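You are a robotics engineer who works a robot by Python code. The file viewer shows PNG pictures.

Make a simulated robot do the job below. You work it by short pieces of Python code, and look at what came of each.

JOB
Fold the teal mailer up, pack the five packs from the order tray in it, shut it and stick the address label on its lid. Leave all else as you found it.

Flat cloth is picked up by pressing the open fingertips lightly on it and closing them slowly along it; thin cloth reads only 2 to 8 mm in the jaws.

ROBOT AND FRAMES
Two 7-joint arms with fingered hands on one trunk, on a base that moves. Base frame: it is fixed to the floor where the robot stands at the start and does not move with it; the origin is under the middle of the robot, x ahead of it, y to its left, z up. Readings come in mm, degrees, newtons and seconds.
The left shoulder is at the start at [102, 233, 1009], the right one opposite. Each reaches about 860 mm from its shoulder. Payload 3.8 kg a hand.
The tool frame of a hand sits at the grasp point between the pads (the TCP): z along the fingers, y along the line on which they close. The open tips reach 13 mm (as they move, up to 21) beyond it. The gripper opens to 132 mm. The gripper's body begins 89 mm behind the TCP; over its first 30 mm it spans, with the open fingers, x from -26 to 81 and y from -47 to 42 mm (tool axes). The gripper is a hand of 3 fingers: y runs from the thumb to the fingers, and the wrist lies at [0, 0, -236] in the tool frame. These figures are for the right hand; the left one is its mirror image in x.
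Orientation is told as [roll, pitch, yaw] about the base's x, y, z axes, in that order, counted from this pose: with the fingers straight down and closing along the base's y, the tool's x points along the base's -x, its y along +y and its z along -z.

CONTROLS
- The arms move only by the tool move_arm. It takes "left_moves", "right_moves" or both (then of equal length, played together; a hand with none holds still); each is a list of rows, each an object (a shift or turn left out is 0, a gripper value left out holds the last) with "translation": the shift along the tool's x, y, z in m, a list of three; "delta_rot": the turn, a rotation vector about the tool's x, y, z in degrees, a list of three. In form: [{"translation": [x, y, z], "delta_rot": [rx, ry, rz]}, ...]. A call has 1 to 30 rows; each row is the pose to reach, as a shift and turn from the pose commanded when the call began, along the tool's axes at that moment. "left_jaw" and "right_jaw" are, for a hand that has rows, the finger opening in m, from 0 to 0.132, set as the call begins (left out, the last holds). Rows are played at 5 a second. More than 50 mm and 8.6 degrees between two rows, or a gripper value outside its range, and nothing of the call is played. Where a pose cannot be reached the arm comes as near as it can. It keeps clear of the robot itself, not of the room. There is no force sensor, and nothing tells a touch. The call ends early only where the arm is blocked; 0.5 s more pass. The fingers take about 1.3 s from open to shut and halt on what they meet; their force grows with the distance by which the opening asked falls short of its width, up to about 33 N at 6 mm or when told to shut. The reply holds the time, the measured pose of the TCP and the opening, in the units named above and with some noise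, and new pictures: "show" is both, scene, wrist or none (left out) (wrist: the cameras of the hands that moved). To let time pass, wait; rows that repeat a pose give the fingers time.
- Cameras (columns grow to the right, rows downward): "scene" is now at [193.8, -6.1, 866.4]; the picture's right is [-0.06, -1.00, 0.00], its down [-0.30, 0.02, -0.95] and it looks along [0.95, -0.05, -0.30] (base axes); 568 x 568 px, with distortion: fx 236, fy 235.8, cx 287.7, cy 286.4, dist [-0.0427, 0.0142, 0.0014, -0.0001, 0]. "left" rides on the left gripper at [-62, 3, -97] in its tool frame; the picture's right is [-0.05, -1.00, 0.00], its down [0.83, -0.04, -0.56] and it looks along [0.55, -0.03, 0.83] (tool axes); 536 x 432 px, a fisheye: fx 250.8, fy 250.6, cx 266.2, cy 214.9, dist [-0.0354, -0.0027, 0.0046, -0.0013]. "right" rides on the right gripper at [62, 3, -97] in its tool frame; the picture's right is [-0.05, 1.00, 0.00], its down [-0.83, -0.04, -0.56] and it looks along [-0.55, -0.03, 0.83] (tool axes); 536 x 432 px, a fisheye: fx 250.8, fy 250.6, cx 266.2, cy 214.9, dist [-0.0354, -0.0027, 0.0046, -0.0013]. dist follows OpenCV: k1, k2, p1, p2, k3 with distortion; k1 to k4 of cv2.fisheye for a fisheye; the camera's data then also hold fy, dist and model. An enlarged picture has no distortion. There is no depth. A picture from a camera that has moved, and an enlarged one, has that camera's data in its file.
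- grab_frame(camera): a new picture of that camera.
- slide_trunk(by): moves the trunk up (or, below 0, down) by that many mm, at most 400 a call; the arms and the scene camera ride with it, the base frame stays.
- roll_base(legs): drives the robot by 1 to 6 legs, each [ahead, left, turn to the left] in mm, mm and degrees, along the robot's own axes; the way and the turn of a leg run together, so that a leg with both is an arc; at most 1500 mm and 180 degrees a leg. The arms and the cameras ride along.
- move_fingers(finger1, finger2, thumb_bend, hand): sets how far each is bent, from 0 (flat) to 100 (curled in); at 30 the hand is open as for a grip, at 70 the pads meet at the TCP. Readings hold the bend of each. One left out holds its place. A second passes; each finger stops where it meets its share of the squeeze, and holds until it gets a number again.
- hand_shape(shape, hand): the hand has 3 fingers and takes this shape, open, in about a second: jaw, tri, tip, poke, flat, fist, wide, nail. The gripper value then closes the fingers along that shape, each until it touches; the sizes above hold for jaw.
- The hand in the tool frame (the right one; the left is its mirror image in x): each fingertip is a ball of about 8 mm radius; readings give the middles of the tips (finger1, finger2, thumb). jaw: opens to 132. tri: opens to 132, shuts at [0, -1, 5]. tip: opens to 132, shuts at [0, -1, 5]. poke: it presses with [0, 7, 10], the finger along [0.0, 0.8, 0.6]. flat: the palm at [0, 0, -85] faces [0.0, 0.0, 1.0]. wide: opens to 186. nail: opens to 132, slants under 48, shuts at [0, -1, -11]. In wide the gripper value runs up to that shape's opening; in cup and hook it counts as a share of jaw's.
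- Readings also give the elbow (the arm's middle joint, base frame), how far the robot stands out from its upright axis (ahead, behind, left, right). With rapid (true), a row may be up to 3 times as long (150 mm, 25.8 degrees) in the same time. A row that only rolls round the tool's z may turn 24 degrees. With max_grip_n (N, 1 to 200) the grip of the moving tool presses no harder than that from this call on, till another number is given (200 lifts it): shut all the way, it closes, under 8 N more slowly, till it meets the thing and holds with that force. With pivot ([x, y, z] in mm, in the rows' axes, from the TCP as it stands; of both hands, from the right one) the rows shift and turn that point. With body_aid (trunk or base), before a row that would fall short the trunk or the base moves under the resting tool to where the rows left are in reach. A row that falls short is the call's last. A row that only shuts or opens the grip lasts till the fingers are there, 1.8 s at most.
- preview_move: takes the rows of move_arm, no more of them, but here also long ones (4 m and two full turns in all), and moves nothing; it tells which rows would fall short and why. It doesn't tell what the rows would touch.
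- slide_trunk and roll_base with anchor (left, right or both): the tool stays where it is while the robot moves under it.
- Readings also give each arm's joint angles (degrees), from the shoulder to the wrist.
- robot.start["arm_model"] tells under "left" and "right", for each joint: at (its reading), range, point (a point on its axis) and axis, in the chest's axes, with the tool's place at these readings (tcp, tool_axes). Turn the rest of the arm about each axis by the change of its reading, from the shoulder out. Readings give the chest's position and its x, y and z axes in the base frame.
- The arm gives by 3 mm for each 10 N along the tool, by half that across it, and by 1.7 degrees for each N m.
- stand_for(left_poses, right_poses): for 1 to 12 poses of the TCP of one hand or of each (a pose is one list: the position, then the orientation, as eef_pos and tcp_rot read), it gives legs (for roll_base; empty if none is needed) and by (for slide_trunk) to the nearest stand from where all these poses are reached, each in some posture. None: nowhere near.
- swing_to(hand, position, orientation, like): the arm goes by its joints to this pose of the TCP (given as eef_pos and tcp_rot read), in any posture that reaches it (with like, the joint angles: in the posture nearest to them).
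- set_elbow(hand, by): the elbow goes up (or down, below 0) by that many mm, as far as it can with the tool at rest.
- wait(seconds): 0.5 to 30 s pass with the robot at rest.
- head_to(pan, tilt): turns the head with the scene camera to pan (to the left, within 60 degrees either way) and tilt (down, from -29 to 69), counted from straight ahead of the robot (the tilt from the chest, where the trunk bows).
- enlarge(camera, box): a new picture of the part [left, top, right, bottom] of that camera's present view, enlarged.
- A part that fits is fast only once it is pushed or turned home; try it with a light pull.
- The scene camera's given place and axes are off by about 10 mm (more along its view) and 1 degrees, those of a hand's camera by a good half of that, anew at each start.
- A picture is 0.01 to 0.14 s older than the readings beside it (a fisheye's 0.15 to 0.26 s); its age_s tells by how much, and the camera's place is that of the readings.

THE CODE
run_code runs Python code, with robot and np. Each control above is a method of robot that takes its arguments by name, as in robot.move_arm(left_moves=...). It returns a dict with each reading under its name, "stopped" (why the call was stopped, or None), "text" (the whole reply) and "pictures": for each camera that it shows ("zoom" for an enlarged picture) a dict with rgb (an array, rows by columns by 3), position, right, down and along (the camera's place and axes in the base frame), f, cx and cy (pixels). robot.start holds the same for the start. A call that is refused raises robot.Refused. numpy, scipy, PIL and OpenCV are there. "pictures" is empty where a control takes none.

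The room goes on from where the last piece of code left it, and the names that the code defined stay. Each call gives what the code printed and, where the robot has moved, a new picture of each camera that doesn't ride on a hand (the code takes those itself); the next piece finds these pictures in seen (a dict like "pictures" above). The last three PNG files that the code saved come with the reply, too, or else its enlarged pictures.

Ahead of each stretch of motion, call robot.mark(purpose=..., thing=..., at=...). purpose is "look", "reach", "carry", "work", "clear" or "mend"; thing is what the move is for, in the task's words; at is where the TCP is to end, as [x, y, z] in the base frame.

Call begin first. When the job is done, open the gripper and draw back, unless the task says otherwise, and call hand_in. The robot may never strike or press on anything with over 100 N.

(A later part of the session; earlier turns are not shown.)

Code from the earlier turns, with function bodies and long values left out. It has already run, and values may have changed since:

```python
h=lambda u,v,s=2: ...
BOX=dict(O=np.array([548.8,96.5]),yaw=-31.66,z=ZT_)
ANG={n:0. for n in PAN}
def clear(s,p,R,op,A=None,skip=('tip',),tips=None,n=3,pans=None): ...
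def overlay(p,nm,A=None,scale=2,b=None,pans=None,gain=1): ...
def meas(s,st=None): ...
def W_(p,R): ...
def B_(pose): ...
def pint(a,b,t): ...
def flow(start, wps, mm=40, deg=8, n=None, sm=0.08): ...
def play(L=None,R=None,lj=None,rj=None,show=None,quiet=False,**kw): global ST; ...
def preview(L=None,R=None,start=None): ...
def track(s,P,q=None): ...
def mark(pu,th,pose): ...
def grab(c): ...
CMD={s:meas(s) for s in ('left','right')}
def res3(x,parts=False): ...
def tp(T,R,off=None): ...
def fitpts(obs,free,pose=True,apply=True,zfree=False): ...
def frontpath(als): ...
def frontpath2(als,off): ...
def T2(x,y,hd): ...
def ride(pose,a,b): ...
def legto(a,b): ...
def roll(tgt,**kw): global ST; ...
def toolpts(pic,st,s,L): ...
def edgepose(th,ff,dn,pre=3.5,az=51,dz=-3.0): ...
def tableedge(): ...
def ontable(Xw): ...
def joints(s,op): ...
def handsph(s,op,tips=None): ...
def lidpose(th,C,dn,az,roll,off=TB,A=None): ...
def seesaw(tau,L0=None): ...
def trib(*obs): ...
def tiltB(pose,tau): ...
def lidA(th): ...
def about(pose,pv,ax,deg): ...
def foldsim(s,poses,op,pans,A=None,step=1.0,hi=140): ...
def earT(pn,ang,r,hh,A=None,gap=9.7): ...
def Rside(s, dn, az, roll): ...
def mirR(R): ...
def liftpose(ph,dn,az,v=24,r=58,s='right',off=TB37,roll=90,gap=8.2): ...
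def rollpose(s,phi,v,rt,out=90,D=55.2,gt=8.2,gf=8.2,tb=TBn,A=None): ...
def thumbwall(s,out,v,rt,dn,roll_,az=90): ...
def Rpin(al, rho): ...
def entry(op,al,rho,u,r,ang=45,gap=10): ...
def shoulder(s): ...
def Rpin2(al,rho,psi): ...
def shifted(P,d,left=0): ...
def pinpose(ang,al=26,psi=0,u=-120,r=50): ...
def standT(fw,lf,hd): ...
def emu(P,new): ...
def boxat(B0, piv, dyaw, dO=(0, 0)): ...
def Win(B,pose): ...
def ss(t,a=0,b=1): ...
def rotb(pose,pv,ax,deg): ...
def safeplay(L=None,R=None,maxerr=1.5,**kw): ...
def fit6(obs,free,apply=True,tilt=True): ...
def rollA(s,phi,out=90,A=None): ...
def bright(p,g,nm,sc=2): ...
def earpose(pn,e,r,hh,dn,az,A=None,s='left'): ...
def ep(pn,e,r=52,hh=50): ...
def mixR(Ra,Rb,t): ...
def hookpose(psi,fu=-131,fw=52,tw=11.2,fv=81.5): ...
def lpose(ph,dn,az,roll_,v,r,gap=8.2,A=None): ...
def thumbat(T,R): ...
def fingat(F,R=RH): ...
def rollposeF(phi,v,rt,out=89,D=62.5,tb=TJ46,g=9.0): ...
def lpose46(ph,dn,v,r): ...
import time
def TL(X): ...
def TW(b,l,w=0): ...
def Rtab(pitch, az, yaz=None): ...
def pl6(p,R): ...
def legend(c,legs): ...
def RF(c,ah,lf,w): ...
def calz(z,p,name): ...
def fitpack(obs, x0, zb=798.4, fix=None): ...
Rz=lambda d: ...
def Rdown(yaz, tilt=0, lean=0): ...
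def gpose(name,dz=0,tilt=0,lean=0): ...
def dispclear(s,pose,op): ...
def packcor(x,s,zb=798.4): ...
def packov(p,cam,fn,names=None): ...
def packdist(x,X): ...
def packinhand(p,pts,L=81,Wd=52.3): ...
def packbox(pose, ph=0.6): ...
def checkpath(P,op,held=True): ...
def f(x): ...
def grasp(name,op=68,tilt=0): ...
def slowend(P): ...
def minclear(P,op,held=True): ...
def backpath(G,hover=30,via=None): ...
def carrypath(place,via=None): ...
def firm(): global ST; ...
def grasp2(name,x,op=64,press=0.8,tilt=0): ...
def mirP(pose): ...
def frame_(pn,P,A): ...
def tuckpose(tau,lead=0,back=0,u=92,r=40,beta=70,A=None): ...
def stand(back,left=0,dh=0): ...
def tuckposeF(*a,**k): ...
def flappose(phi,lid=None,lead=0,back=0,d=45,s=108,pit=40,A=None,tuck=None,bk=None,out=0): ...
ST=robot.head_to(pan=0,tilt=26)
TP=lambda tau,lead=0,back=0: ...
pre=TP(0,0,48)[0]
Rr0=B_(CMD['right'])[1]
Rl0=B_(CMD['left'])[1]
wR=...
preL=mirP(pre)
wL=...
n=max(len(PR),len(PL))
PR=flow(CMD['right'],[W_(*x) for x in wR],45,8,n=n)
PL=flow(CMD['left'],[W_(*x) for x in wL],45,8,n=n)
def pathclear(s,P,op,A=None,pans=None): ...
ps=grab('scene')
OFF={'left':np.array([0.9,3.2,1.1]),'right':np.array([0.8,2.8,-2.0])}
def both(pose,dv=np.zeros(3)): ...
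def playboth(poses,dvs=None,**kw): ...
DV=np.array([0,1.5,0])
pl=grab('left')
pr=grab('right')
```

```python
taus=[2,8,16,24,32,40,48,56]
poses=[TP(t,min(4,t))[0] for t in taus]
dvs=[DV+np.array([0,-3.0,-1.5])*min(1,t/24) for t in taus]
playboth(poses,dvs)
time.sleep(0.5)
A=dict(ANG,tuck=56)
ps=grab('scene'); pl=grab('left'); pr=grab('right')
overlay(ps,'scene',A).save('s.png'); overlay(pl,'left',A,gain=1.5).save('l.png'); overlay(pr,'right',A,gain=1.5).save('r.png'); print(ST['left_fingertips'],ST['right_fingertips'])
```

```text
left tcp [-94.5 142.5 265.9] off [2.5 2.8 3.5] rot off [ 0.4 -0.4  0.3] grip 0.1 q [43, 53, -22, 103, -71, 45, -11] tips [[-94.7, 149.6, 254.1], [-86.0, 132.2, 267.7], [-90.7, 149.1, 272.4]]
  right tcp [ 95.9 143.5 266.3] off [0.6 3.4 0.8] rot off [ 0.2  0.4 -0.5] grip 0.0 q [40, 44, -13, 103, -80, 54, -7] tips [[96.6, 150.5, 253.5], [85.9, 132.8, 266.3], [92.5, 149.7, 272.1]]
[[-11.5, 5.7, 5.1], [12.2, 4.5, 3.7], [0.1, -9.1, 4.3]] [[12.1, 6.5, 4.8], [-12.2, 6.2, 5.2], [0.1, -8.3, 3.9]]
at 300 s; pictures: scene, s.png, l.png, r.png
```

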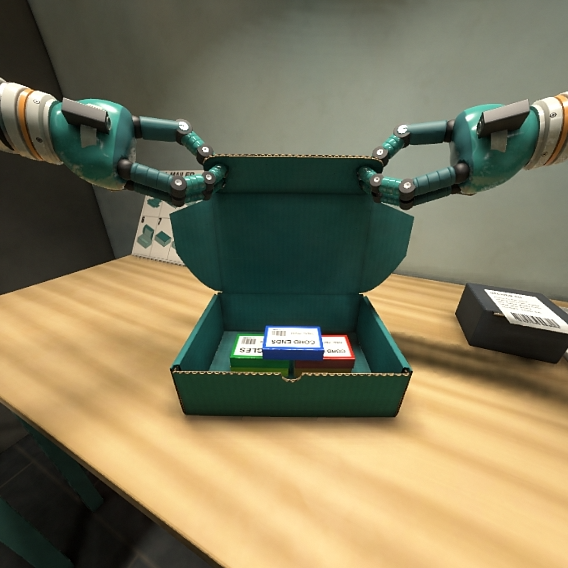

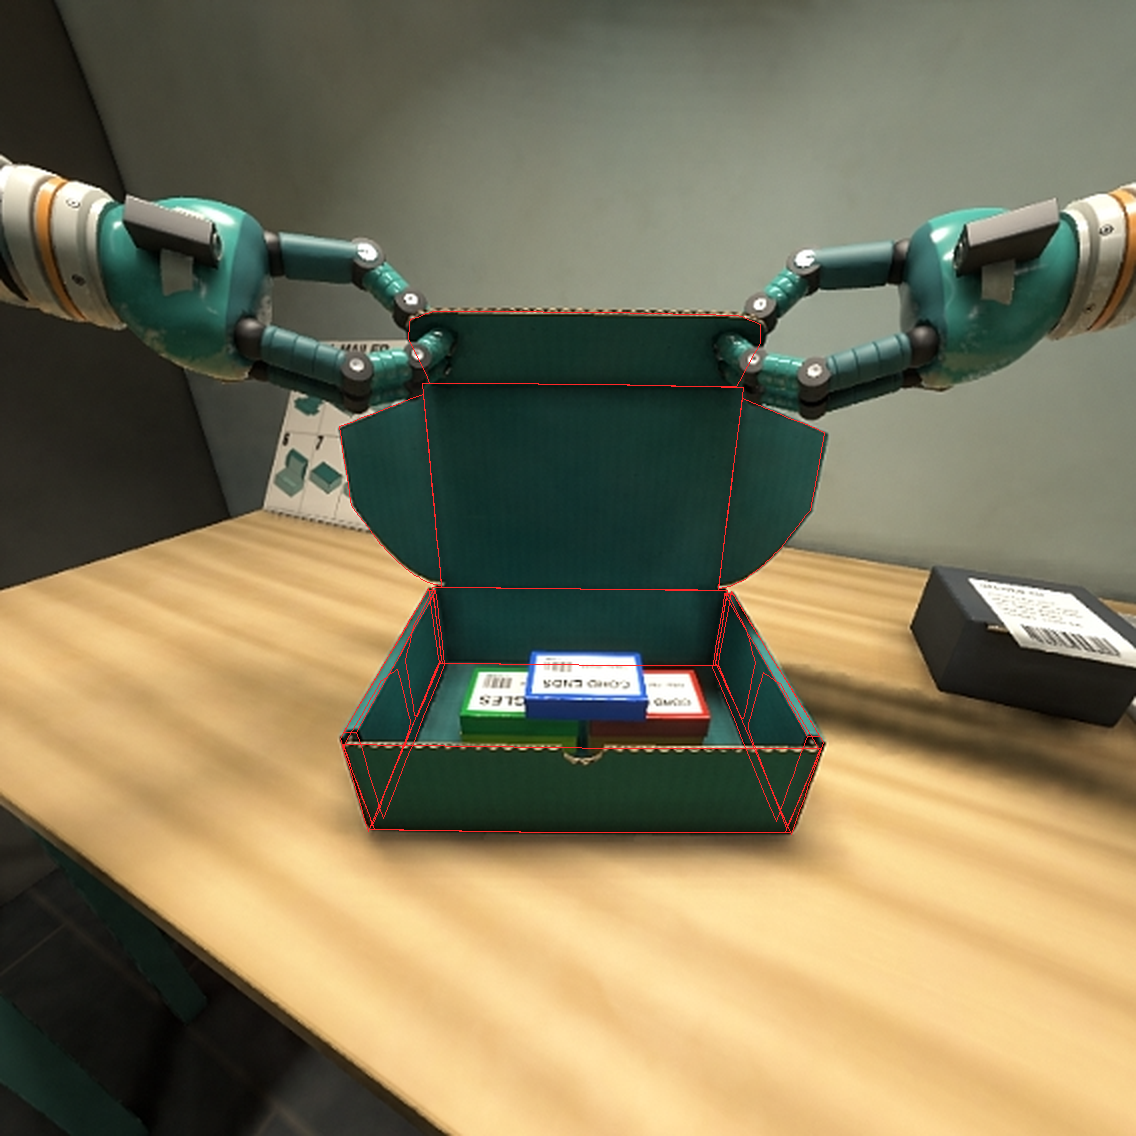

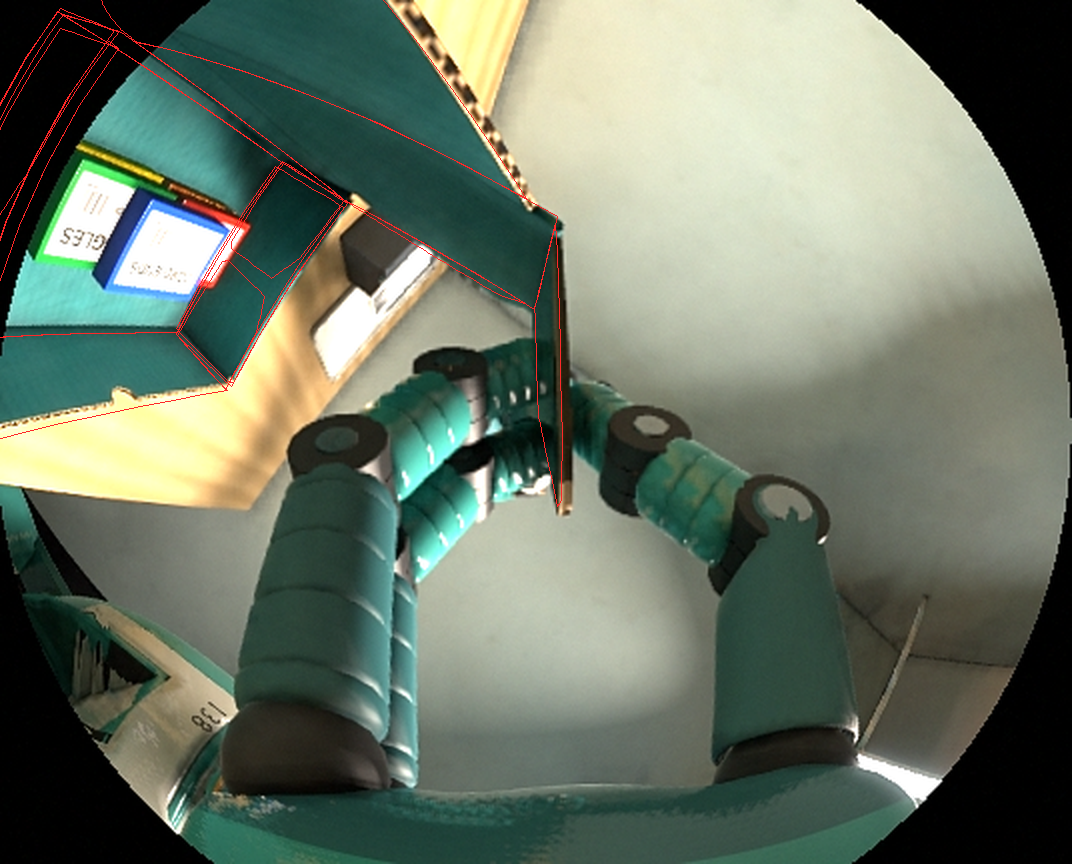

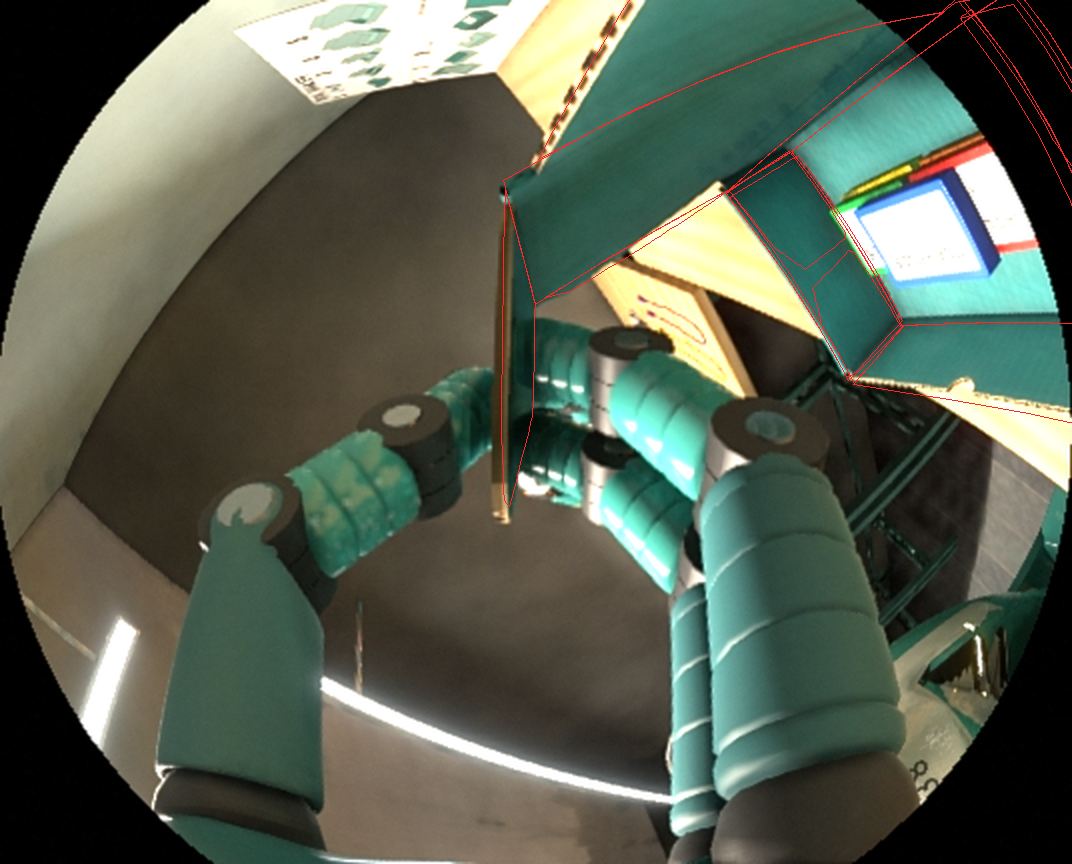

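```python
taus=[64,72,80,88,96,104,111,116]
poses=[TP(t,4)[0] for t in taus]
DT=DV+np.array([0,-3.0,-2.0])
print(clear('right',poses[-1][0]+DT,poses[-1][1],3,dict(ANG,tuck=116),pans=['lid','flR']))
playboth(poses,DT)
time.sleep(0.5)
A=dict(ANG,tuck=116)
ps=grab('scene'); pl=grab('left'); pr=grab('right')
overlay(ps,'scene',A).save('s.png'); overlay(pl,'left',A,gain=1.5).save('l.png'); overlay(pr,'right',A,gain=1.5).save('r.png'); print(ST['left_fingertips'],ST['right_fingertips'])
```

```text
[(15.5, 'lid', 'f1d'), (15.6, 'flR', 'f1m'), (132.7, 'table', 'wrist')]
  left tcp [-95.4 135.6 221.2] off [1.6 2.8 3.6] rot off [ 0.1 -0.1  0.1] grip 0.1 q [26, 26, -4, 95, -63, 51, -98] tips [[-95.7, 149.4, 221.4], [-85.6, 130.5, 213.4], [-91.5, 133.3, 230.2]]
  right tcp [ 96.4 136.  220.7] off [1.2 2.8 0. ] rot off [ 0.  -0.1 -0.4] grip 0.0 q [27, 22, 0, 95, -68, 55, -95] tips [[97.4, 151.2, 220.4], [86.5, 130.6, 211.3], [92.9, 134.1, 229.0]]
[[-11.5, 5.7, 5.1], [11.3, 4.9, 5.5], [0.1, -9.1, 4.3]] [[12.8, 6.7, 5.0], [-12.2, 6.2, 5.2], [0.1, -8.3, 3.9]]
at 302 s; pictures: scene, s.png, l.png, r.png
```

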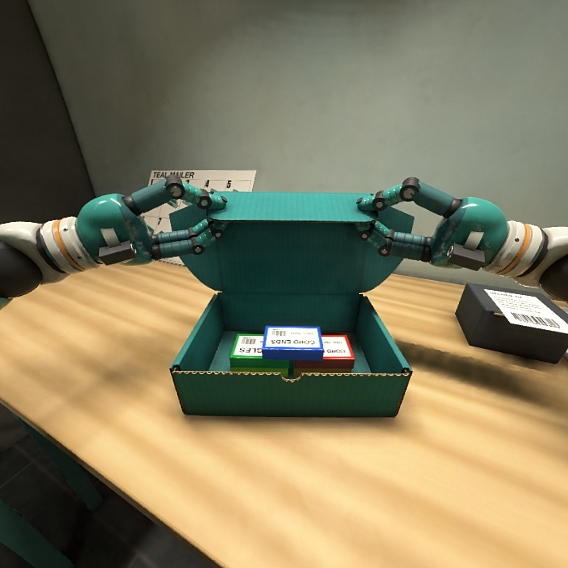

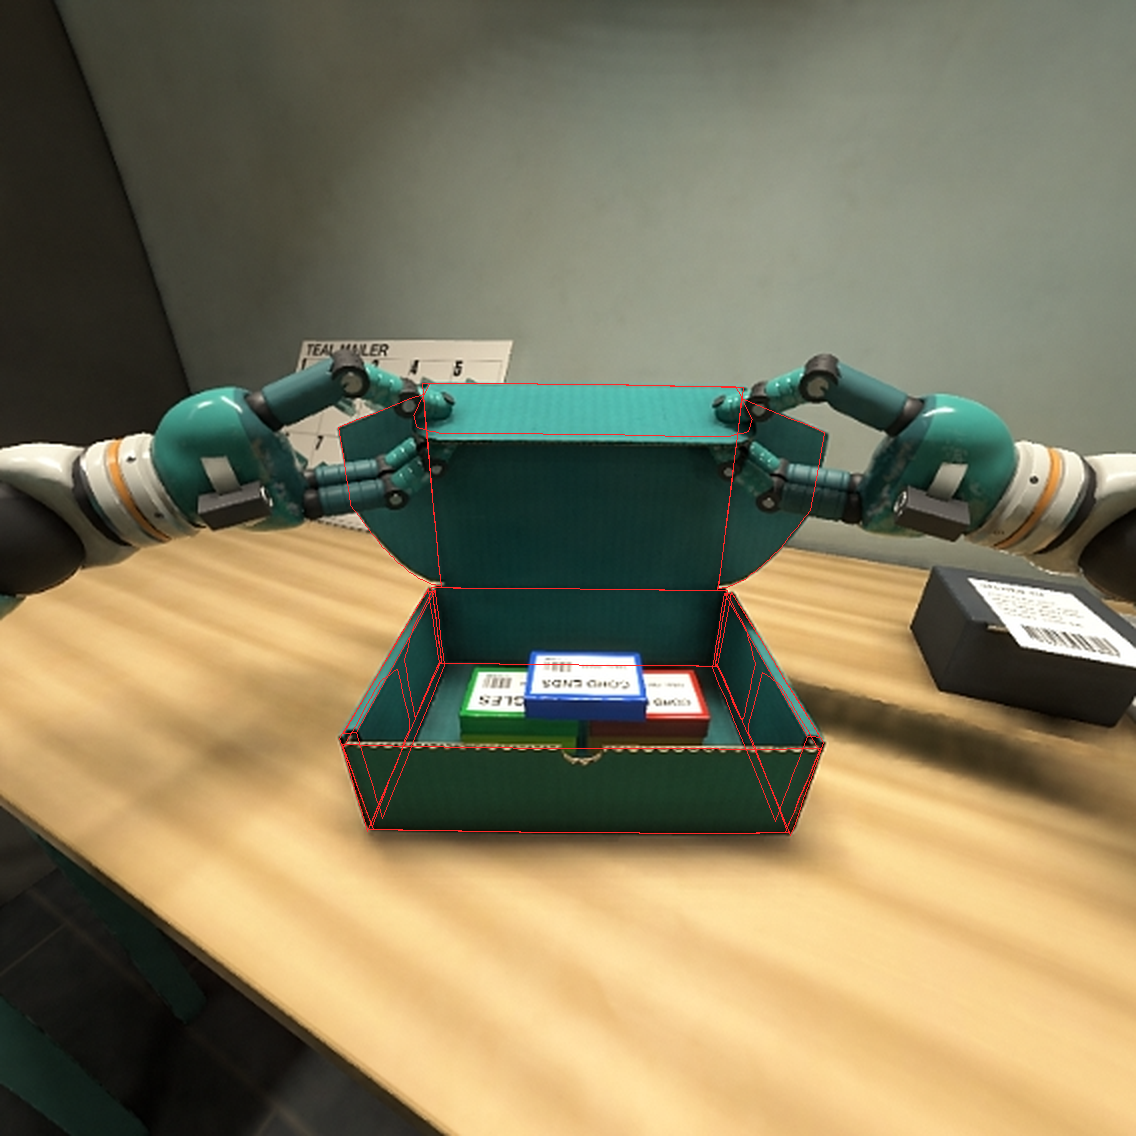

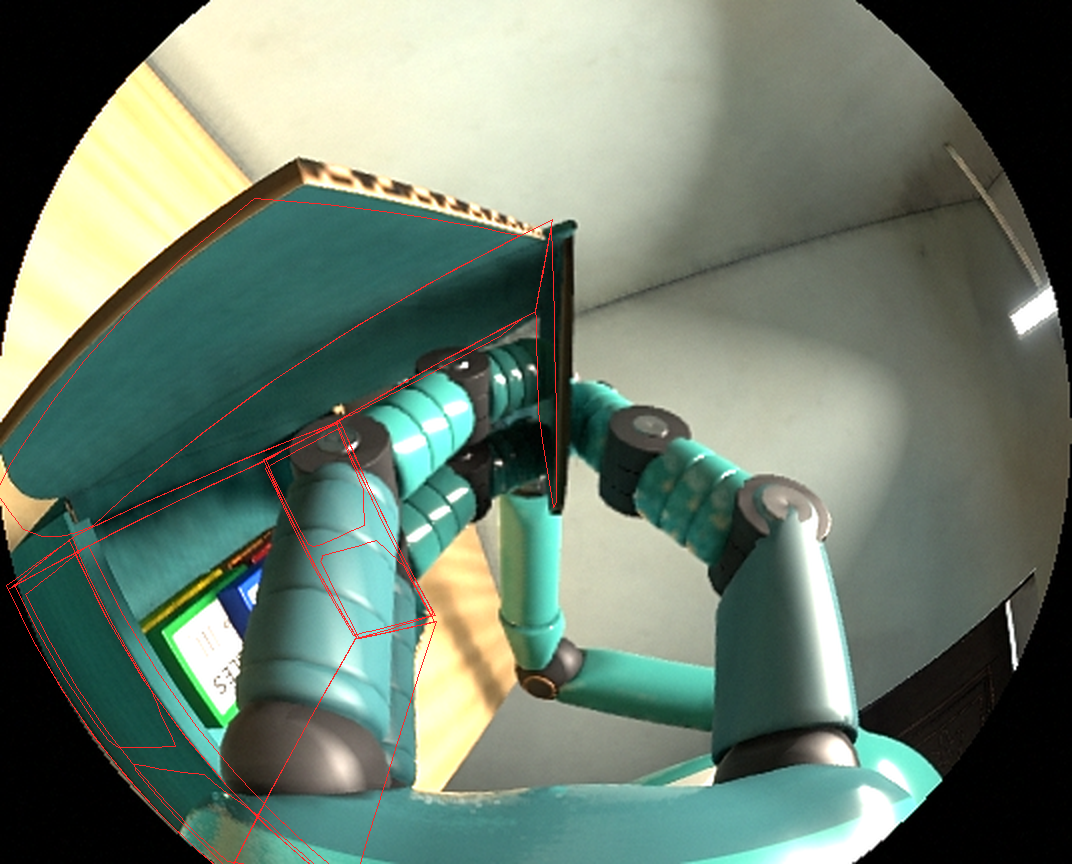

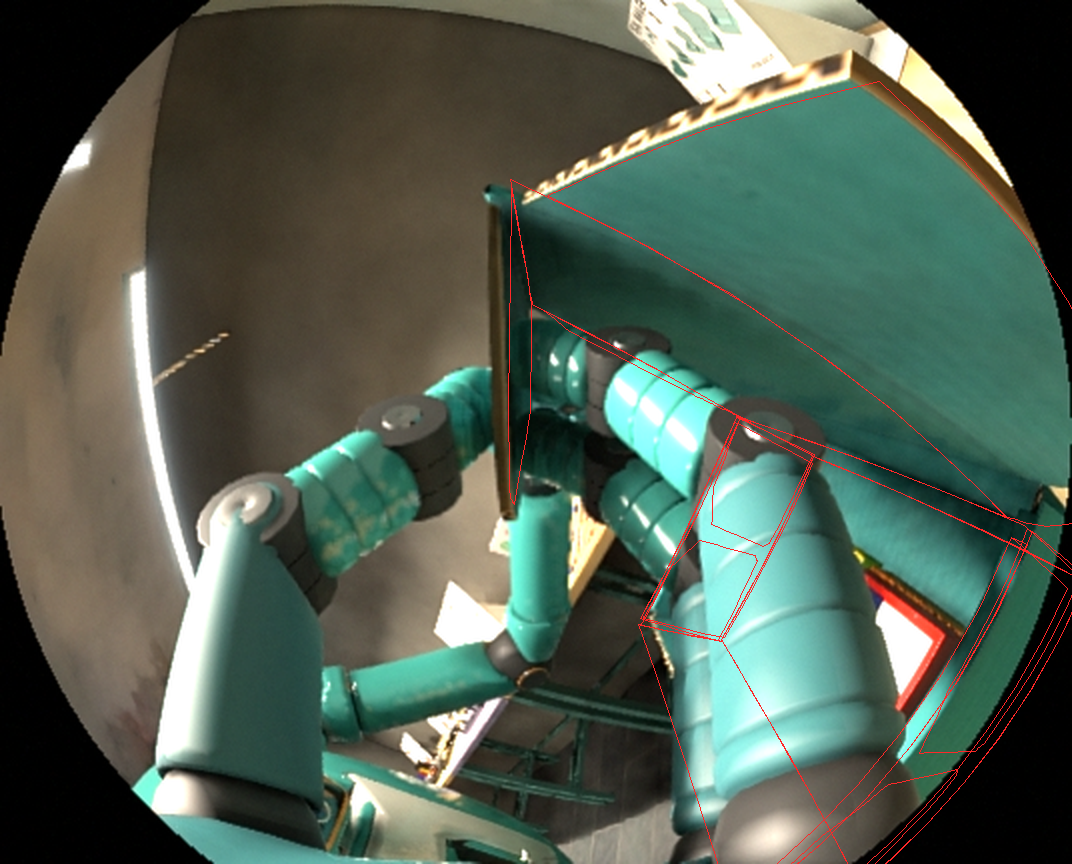

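```python
ANG['tuck']=64
FP=lambda phi,lead=0,back=0,**k: flappose(phi,lead=lead,back=back,pit=50,d=44,s=106,**k)
T0=TP(116,4)[0]; T0=(T0[0]+DT,T0[1]); a0=-T0[1][:,2]
preF=FP(0,0,42)[0]; preF=(preF[0]+DV,preF[1])
out1=(T0[0]+a0*22+np.array([4,0,3.]),T0[1]); out2=(T0[0]+a0*48+np.array([12,0,8.]),mixR(T0[1],preF[1],0.08))
wps=[out1,out2,(np.array([195,128,245.]),mixR(T0[1],preF[1],0.45)),(np.array([208,168,243.]),mixR(T0[1],preF[1],0.85)),preF]
seq=flow(T0,wps,30,8)
for i,X in enumerate(seq):
    print(X[0].round(),clear('right',*X,24,dict(ANG,tuck=116 if i<1 else 64),n=2,skip=(),pans=['lid','flR','tuck']))
LR=[both(X) for X in seq]; print(track('left',[a for a,b in LR]),track('right',[b for a,b in LR]))
more=[both(FP(*a)[0],DV) for a in [(0,0,0),(30,4),(60,2),(92,-5)]]
preview([a for a,b in LR+more],[b for a,b in LR+more])
```

```text
[123. 127. 218.] [(12.2, 'tuck', 'f2tip'), (19.2, 'flR', 'f1tip')]
[149. 120. 220.] [(24.2, 'flR', 'f1m'), (38.5, 'lid', 'f1tip')]
[163. 120. 225.] [(22.8, 'flR', 'f1d'), (47.6, 'tuck', 'thtip')]
[172. 123. 231.] [(21.5, 'flR', 'f1d'), (53.6, 'tuck', 'thtip')]
[182. 125. 237.] [(25.1, 'flR', 'f1d'), (60.7, 'tuck', 'thtip')]
[191. 128. 242.] [(30.7, 'flR', 'f1tip'), (67.7, 'tuck', 'thtip')]
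[196. 134. 244.] [(30.8, 'flR', 'f2tip'), (70.9, 'lid', 'f1tip')]
[199. 142. 244.] [(26.1, 'flR', 'f2tip'), (71.0, 'lid', 'f1tip')]
[202. 150. 244.] [(23.8, 'flR', 'f2tip'), (71.5, 'lid', 'f1tip')]
[205. 158. 243.] [(24.9, 'flR', 'f2tip'), (72.7, 'lid', 'f1tip')]
[205. 166. 241.] [(25.4, 'flR', 'f2tip'), (71.8, 'lid', 'f1tip')]
[199. 173. 232.] [(20.3, 'flR', 'f2tip'), (65.5, 'lid', 'f1tip')]
[189. 179. 219.] [(11.5, 'flR', 'thtip'), (55.9, 'lid', 'f1tip')]
(array([  72.,   52.,  -39.,   64.,  -71.,   91., -153.]), np.float64(0.0), np.float64(19.4)) (array([  73.,   52.,  -39.,   63.,  -71.,   91., -152.]), np.float64(0.0), np.float64(19.7))
every row is in reach
left fingertips at the last pose, as now bent (base frame): [[725.0, 86.0, 991.0], [706.0, 84.0, 977.0], [716.0, 71.0, 986.0]]
right fingertips at the last pose, as now bent (base frame): [[740.0, -153.0, 992.0], [720.0, -154.0, 978.0], [729.0, -140.0, 987.0]]
at 302 s; pictures: scene
```

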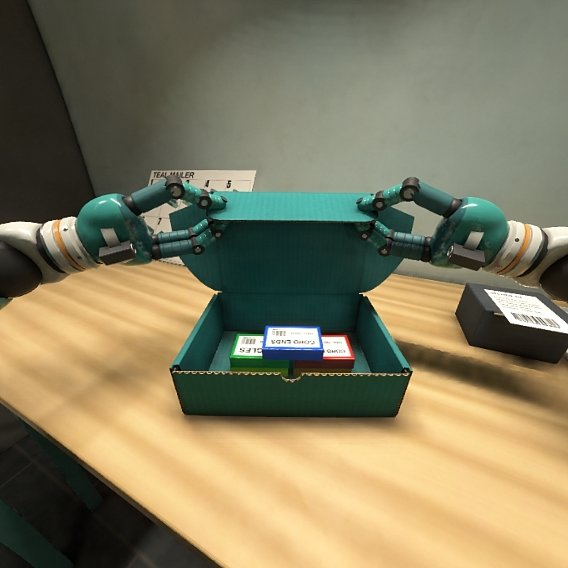

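```python
mark('clear','tuck flap of the mailer',both(out2)[1])
play(L=[CMD['left']],R=[CMD['right']],lj=26,rj=26)
mark('reach','side flaps of the lid',both(FP(0)[0])[1])
playboth([pint(T0,seq[0],0.4)]+seq)
time.sleep(0.6)
ps=grab('scene'); pl=grab('left'); pr=grab('right')
overlay(ps,'scene',ANG).save('s.png'); overlay(pl,'left',ANG,gain=1.5).save('l.png'); overlay(pr,'right',ANG,gain=1.5).save('r.png')
```

```text
left tcp [-95.8 135.4 220.4] off [1.1 2.6 2.8] rot off [-0.1 -0.1  0.2] grip 32.1 q [26, 26, -4, 95, -63, 52, -97] tips [[-96.9, 155.7, 206.5], [-86.6, 135.8, 197.5], [-92.6, 125.2, 247.0]]
  right tcp [ 96.5 136.  220.2] off [ 1.3  2.8 -0.5] rot off [-0.3 -0.2 -0.3] grip 32.2 q [27, 22, 0, 95, -68, 55, -95] tips [[97.7, 156.3, 206.4], [87.4, 136.3, 197.1], [92.4, 126.6, 245.8]]
  left tcp [-189.   180.3  220.4] off [1.3 4.2 2.5] rot off [ 0.1 -0.1  0.1] grip 27.3 q [69, 45, -23, 62, -84, 100, -151] tips [[-177.1, 201.8, 222.8], [-195.6, 200.2, 207.3], [-186.1, 158.2, 218.6]]
  right tcp [190.7 180.7 220.4] off [ 2.1  4.2 -0.6] rot off [ 0.2  0.2 -0.3] grip 26.4 q [69, 43, -20, 62, -87, 102, -151] tips [[178.7, 202.0, 222.9], [197.4, 200.7, 207.3], [187.2, 159.5, 219.3]]
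at 308 s; pictures: scene, s.png, l.png, r.png
```

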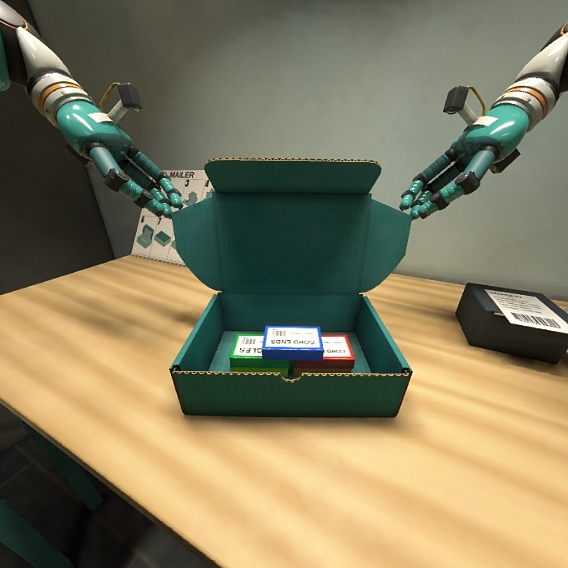

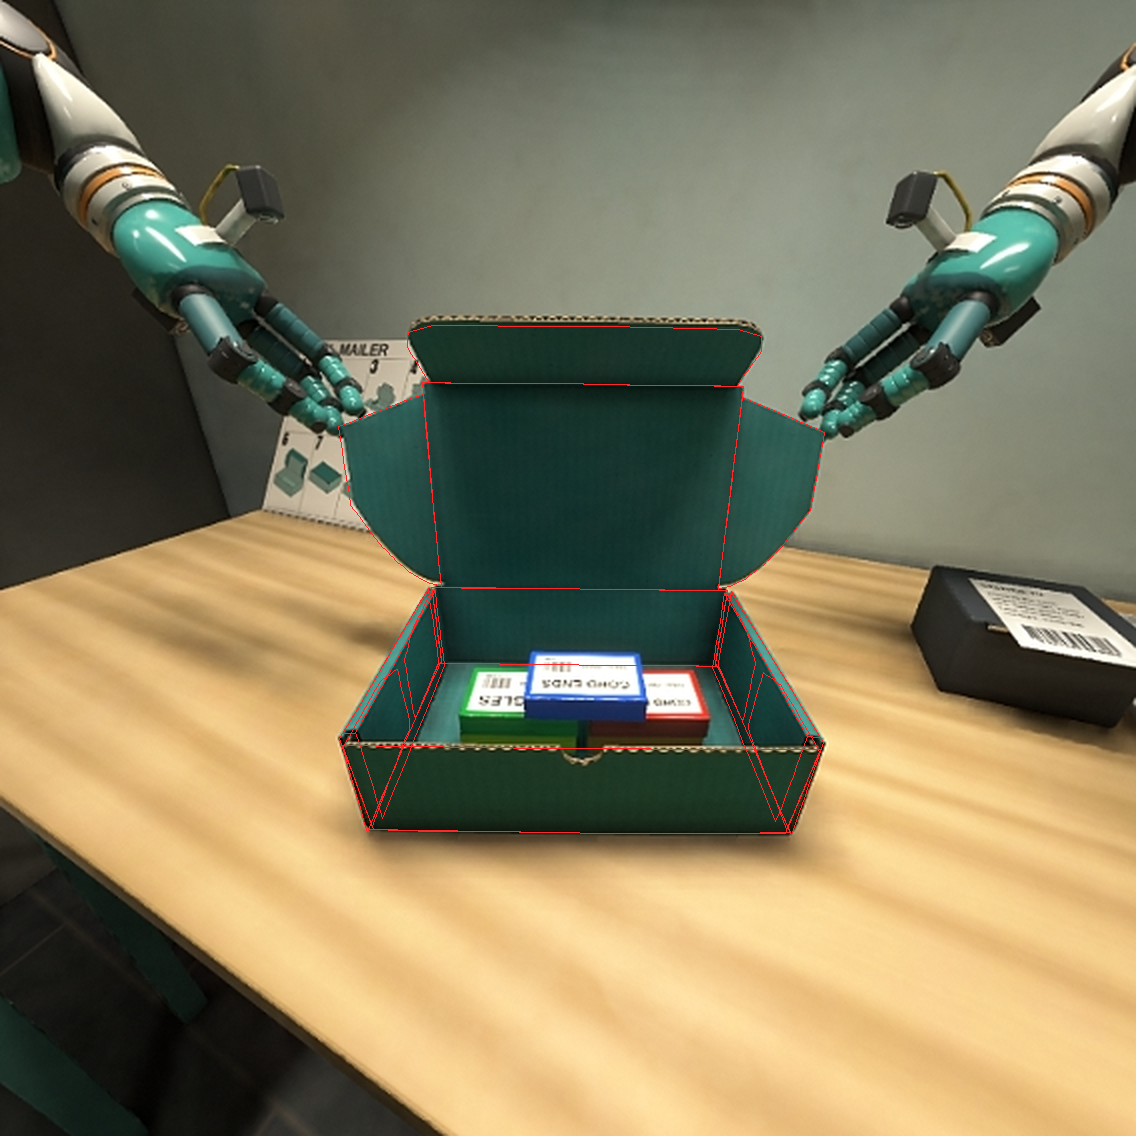

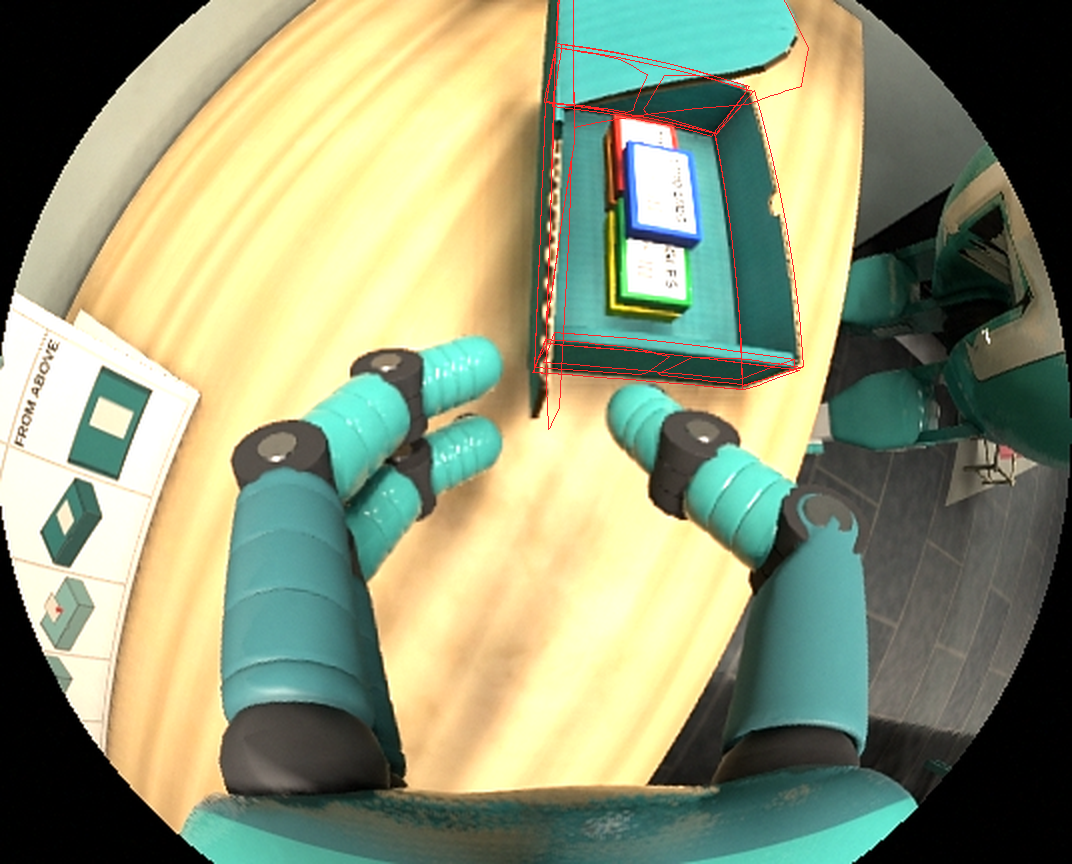

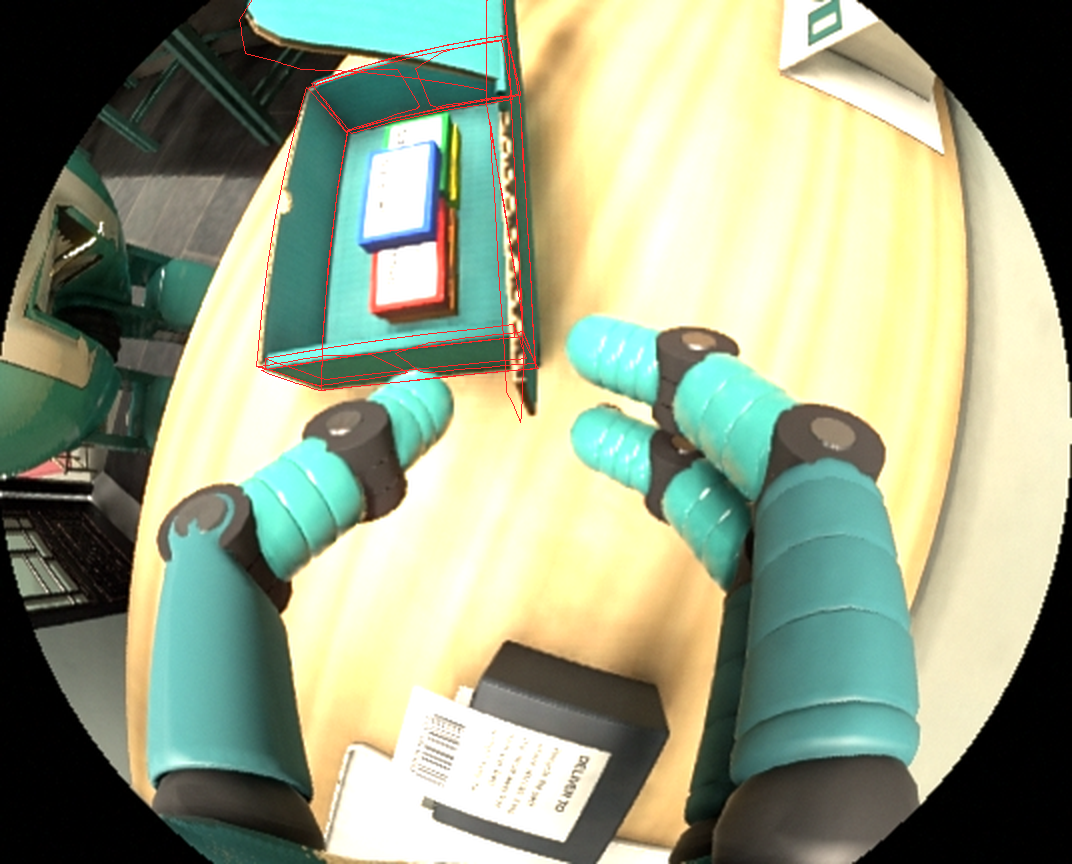

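```python
obs=[(ps,'scene','front',(-123.5,-75.5,1.5),h(344,743)),(ps,'scene','front',(123.5,-75.5,1.5),h(820,745)),
(ps,'scene','lid',(-115.5,399,1.5),h(424,382)),(ps,'scene','lid',(115.5,399,1.5),h(743,386)),
(ps,'scene','flL',(-181,368.5,1.5),h(343,428)),(ps,'scene','flR',(181,368.5,1.5),h(824,432)),(ps,'scene','tuck',(0,467.5,1.5),h(585,319)),
(pl,'left','flL',(-181,368.5,1.5),h(546,377)),(pl,'left','front',(-123.5,-75.5,1.5),h(797,363)),(pl,'left','front',(123.5,-75.5,1.5),h(748,92)),(pl,'left','flL',(-115.5,391.5,1.5),h(557,142)),
(pr,'right','flR',(181,368.5,1.5),h(520,378)),(pr,'right','front',(123.5,-75.5,1.5),h(263,361)),(pr,'right','front',(-123.5,-75.5,1.5),h(313,88)),(pr,'right','flR',(115.5,391.5,1.5),h(505,114))]
fit6(obs,['front','back','lid','tuck'],tilt=False)
OFF={'left':np.array([1.3,3.8,2.3]),'right':np.array([1.5,3.6,-0.6])}
print(B_(meas('right'))[0],FP(0,0,42)[0][0])
mark('reach','side flaps of the lid',both(FP(0)[0])[1])
playboth([FP(0,0,b)[0] for b in (28,10,0)])
mark('work','side flaps of the lid',both(FP(92,-5)[0])[1])
playboth([FP(0)[0]],lj=0,rj=0,max_grip_n=20)
time.sleep(0.5)
pl=grab('left'); pr=grab('right')
overlay(pl,'left',ANG,gain=1.2).save('l.png'); overlay(pr,'right',ANG,gain=1.2).save('r.png'); print(ST['left_fingertips'],ST['right_fingertips'])
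```

```text
d [ 0.5 16.6  0. ] rot u,v,w [ 0.  -0.  -0.1] {'front': np.float64(76.2), 'back': np.float64(94.8), 'lid': np.float64(-8.2), 'tuck': np.float64(58.2)} res mm [2.1 1.9 0.5 0.3 2.1 0.7 0.9 7.3 2.2 1.8 3.4 3.6 3.7 0.9 2.3]
[190.03254741 164.45683687 220.4       ] [189.38962385 165.02213531 219.10389562]
  left tcp [-162.   163.1  185.8] off [1.7 3.8 1.1] rot off [-0.   0.   0.3] grip 27.3 q [66, 42, -24, 65, -86, 95, -151] tips [[-150.2, 184.6, 188.8], [-168.7, 183.4, 173.3], [-159.0, 141.1, 183.4]]
  right tcp [162.6 163.5 187.7] off [1.7 4.  0.1] rot off [-0.1  0.3 -0.2] grip 26.4 q [65, 40, -20, 65, -90, 98, -151] tips [[150.6, 184.8, 190.7], [169.3, 183.8, 175.1], [159.2, 142.4, 186.1]]
  left tcp [-162.1  163.2  185.6] off [1.6 3.9 0.9] rot off [-0.3  0.1  0.1] grip 0.3 q [66, 42, -24, 65, -86, 95, -151] tips [[-149.4, 170.1, 188.8], [-168.1, 168.4, 173.6], [-160.2, 153.8, 184.1]]
  right tcp [162.7 163.5 187.5] off [ 1.8  4.  -0.1] rot off [-0.1  0.3 -0.2] grip 0.2 q [65, 40, -20, 65, -90, 98, -151] tips [[149.8, 170.8, 190.5], [168.8, 169.9, 175.7], [159.8, 154.6, 184.3]]
[[-12.1, 6.6, 5.4], [12.1, 6.0, 5.1], [-0.1, -9.3, 2.8]] [[12.1, 7.1, 5.8], [-12.0, 7.1, 4.8], [-0.2, -8.7, 4.7]]
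at 310 s; pictures: scene, l.png, r.png
```

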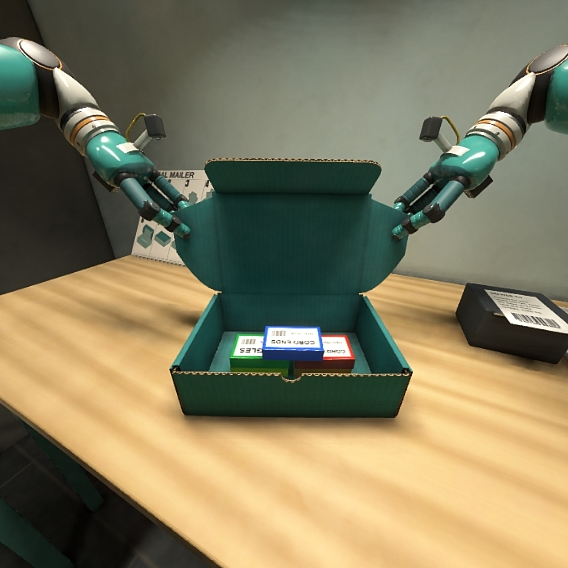

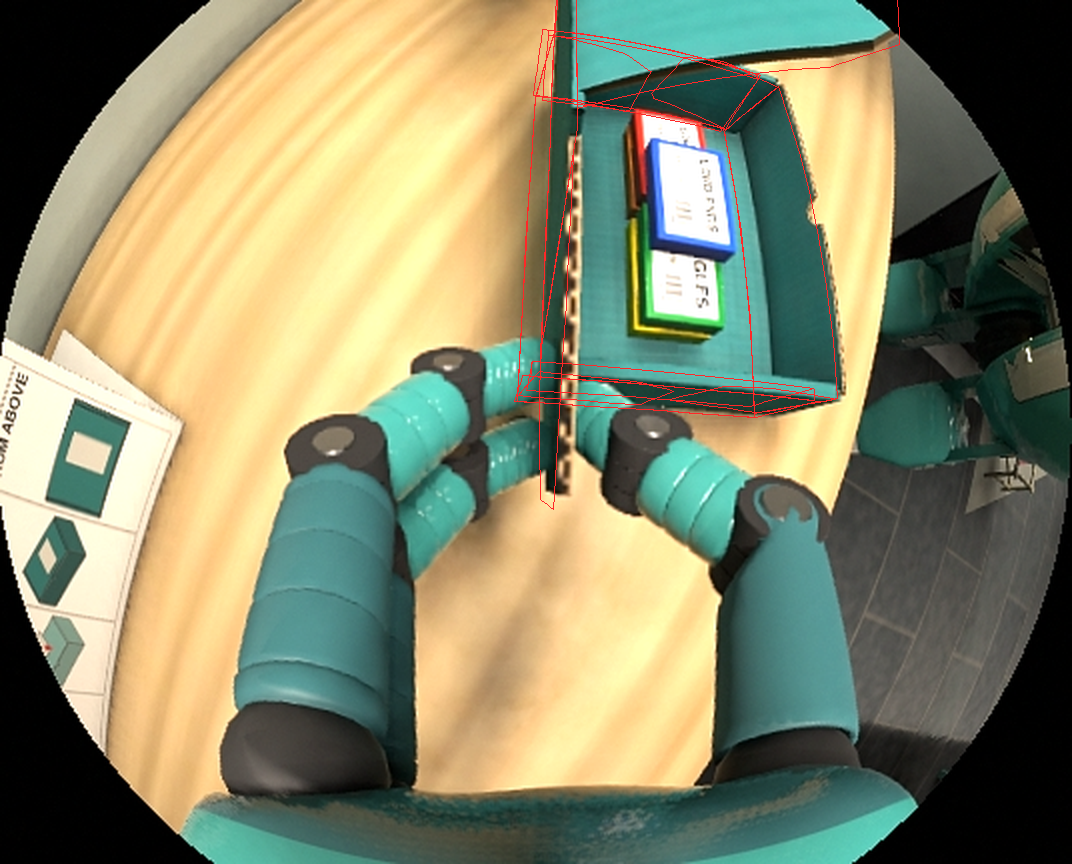

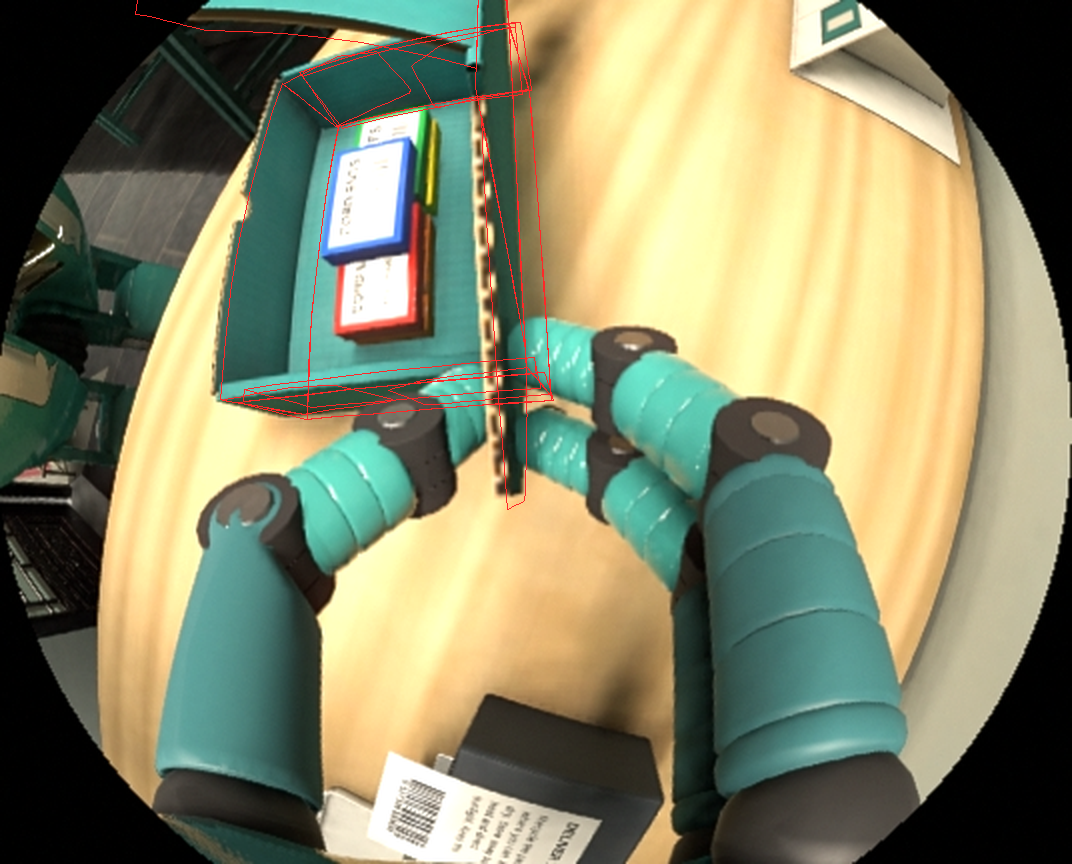

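```python
BOX.update(boxat(dict(O=BOX['O'].copy(),yaw=BOX['yaw'],z=BOX['z']),(0,81.5),0,(0,-13.6)))
ANG.update(front=86,back=88.4,lid=-4.2,tuck=60)
p0=FP(0)[0]
for s in ('left','right'):
    pb=B_(CMD[s])[0]; t=p0[0]*np.array([-1 if s=='left' else 1,1,1]); print(s,(t-pb).round(1),OFF[s]); OFF[s]=t-pb
phis=[2,8,16,24,32,40,48,56,64,72,80,87,93]
lead=lambda p: np.interp(p,[0,8,45,93],[0,4,3,-3])
poses=[FP(p,lead(p))[0] for p in phis]
dvs=[np.array([-0.7*min(1,p/30),-1.5*min(1,p/20),-0.8*min(1,p/30)]) for p in phis]
poses=[(P_[0]+d,P_[1]) for P_,d in zip(poses,dvs)]
print([clear('right',*P_,3,dict(ANG,flR=p),n=1,pans=['lid','tuck'])[0] for P_,p in zip(poses[3::3],phis[3::3])])
playboth(poses[:6])
time.sleep(0.4)
A=dict(ANG,flR=40,flL=40)
ps=grab('scene'); pl=grab('left'); pr=grab('right')
overlay(ps,'scene',A).save('s.png'); overlay(pl,'left',A,gain=1.2).save('l.png'); overlay(pr,'right',A,gain=1.2).save('r.png')
```

```text
left [1.3 3.3 2.2] [1.3 3.8 2.3]
right [ 1.5  3.1 -0.7] [ 1.5  3.6 -0.6]
[(34.1, 'lid', 'f1d'), (33.9, 'lid', 'f1d'), (33.7, 'lid', 'f1d'), (25.6, 'tuck', 'cam')]
  left tcp [-152.7  144.8  188.4] off [-0.8  3.6  1.5] rot off [0.  0.2 0.5] grip 0.4 q [52, 49, -22, 106, -110, 82, -89] tips [[-147.6, 158.5, 190.9], [-161.5, 144.4, 177.0], [-145.5, 140.3, 185.7]]
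  right tcp [152.1 145.2 190.2] off [3.1 3.8 0.4] rot off [ 0.2  0.2 -0.8] grip 0.2 q [50, 46, -19, 106, -113, 85, -90] tips [[147.3, 159.5, 192.5], [162.5, 146.0, 178.9], [145.4, 141.6, 187.9]]
at 312 s; pictures: scene, s.png, l.png, r.png
```

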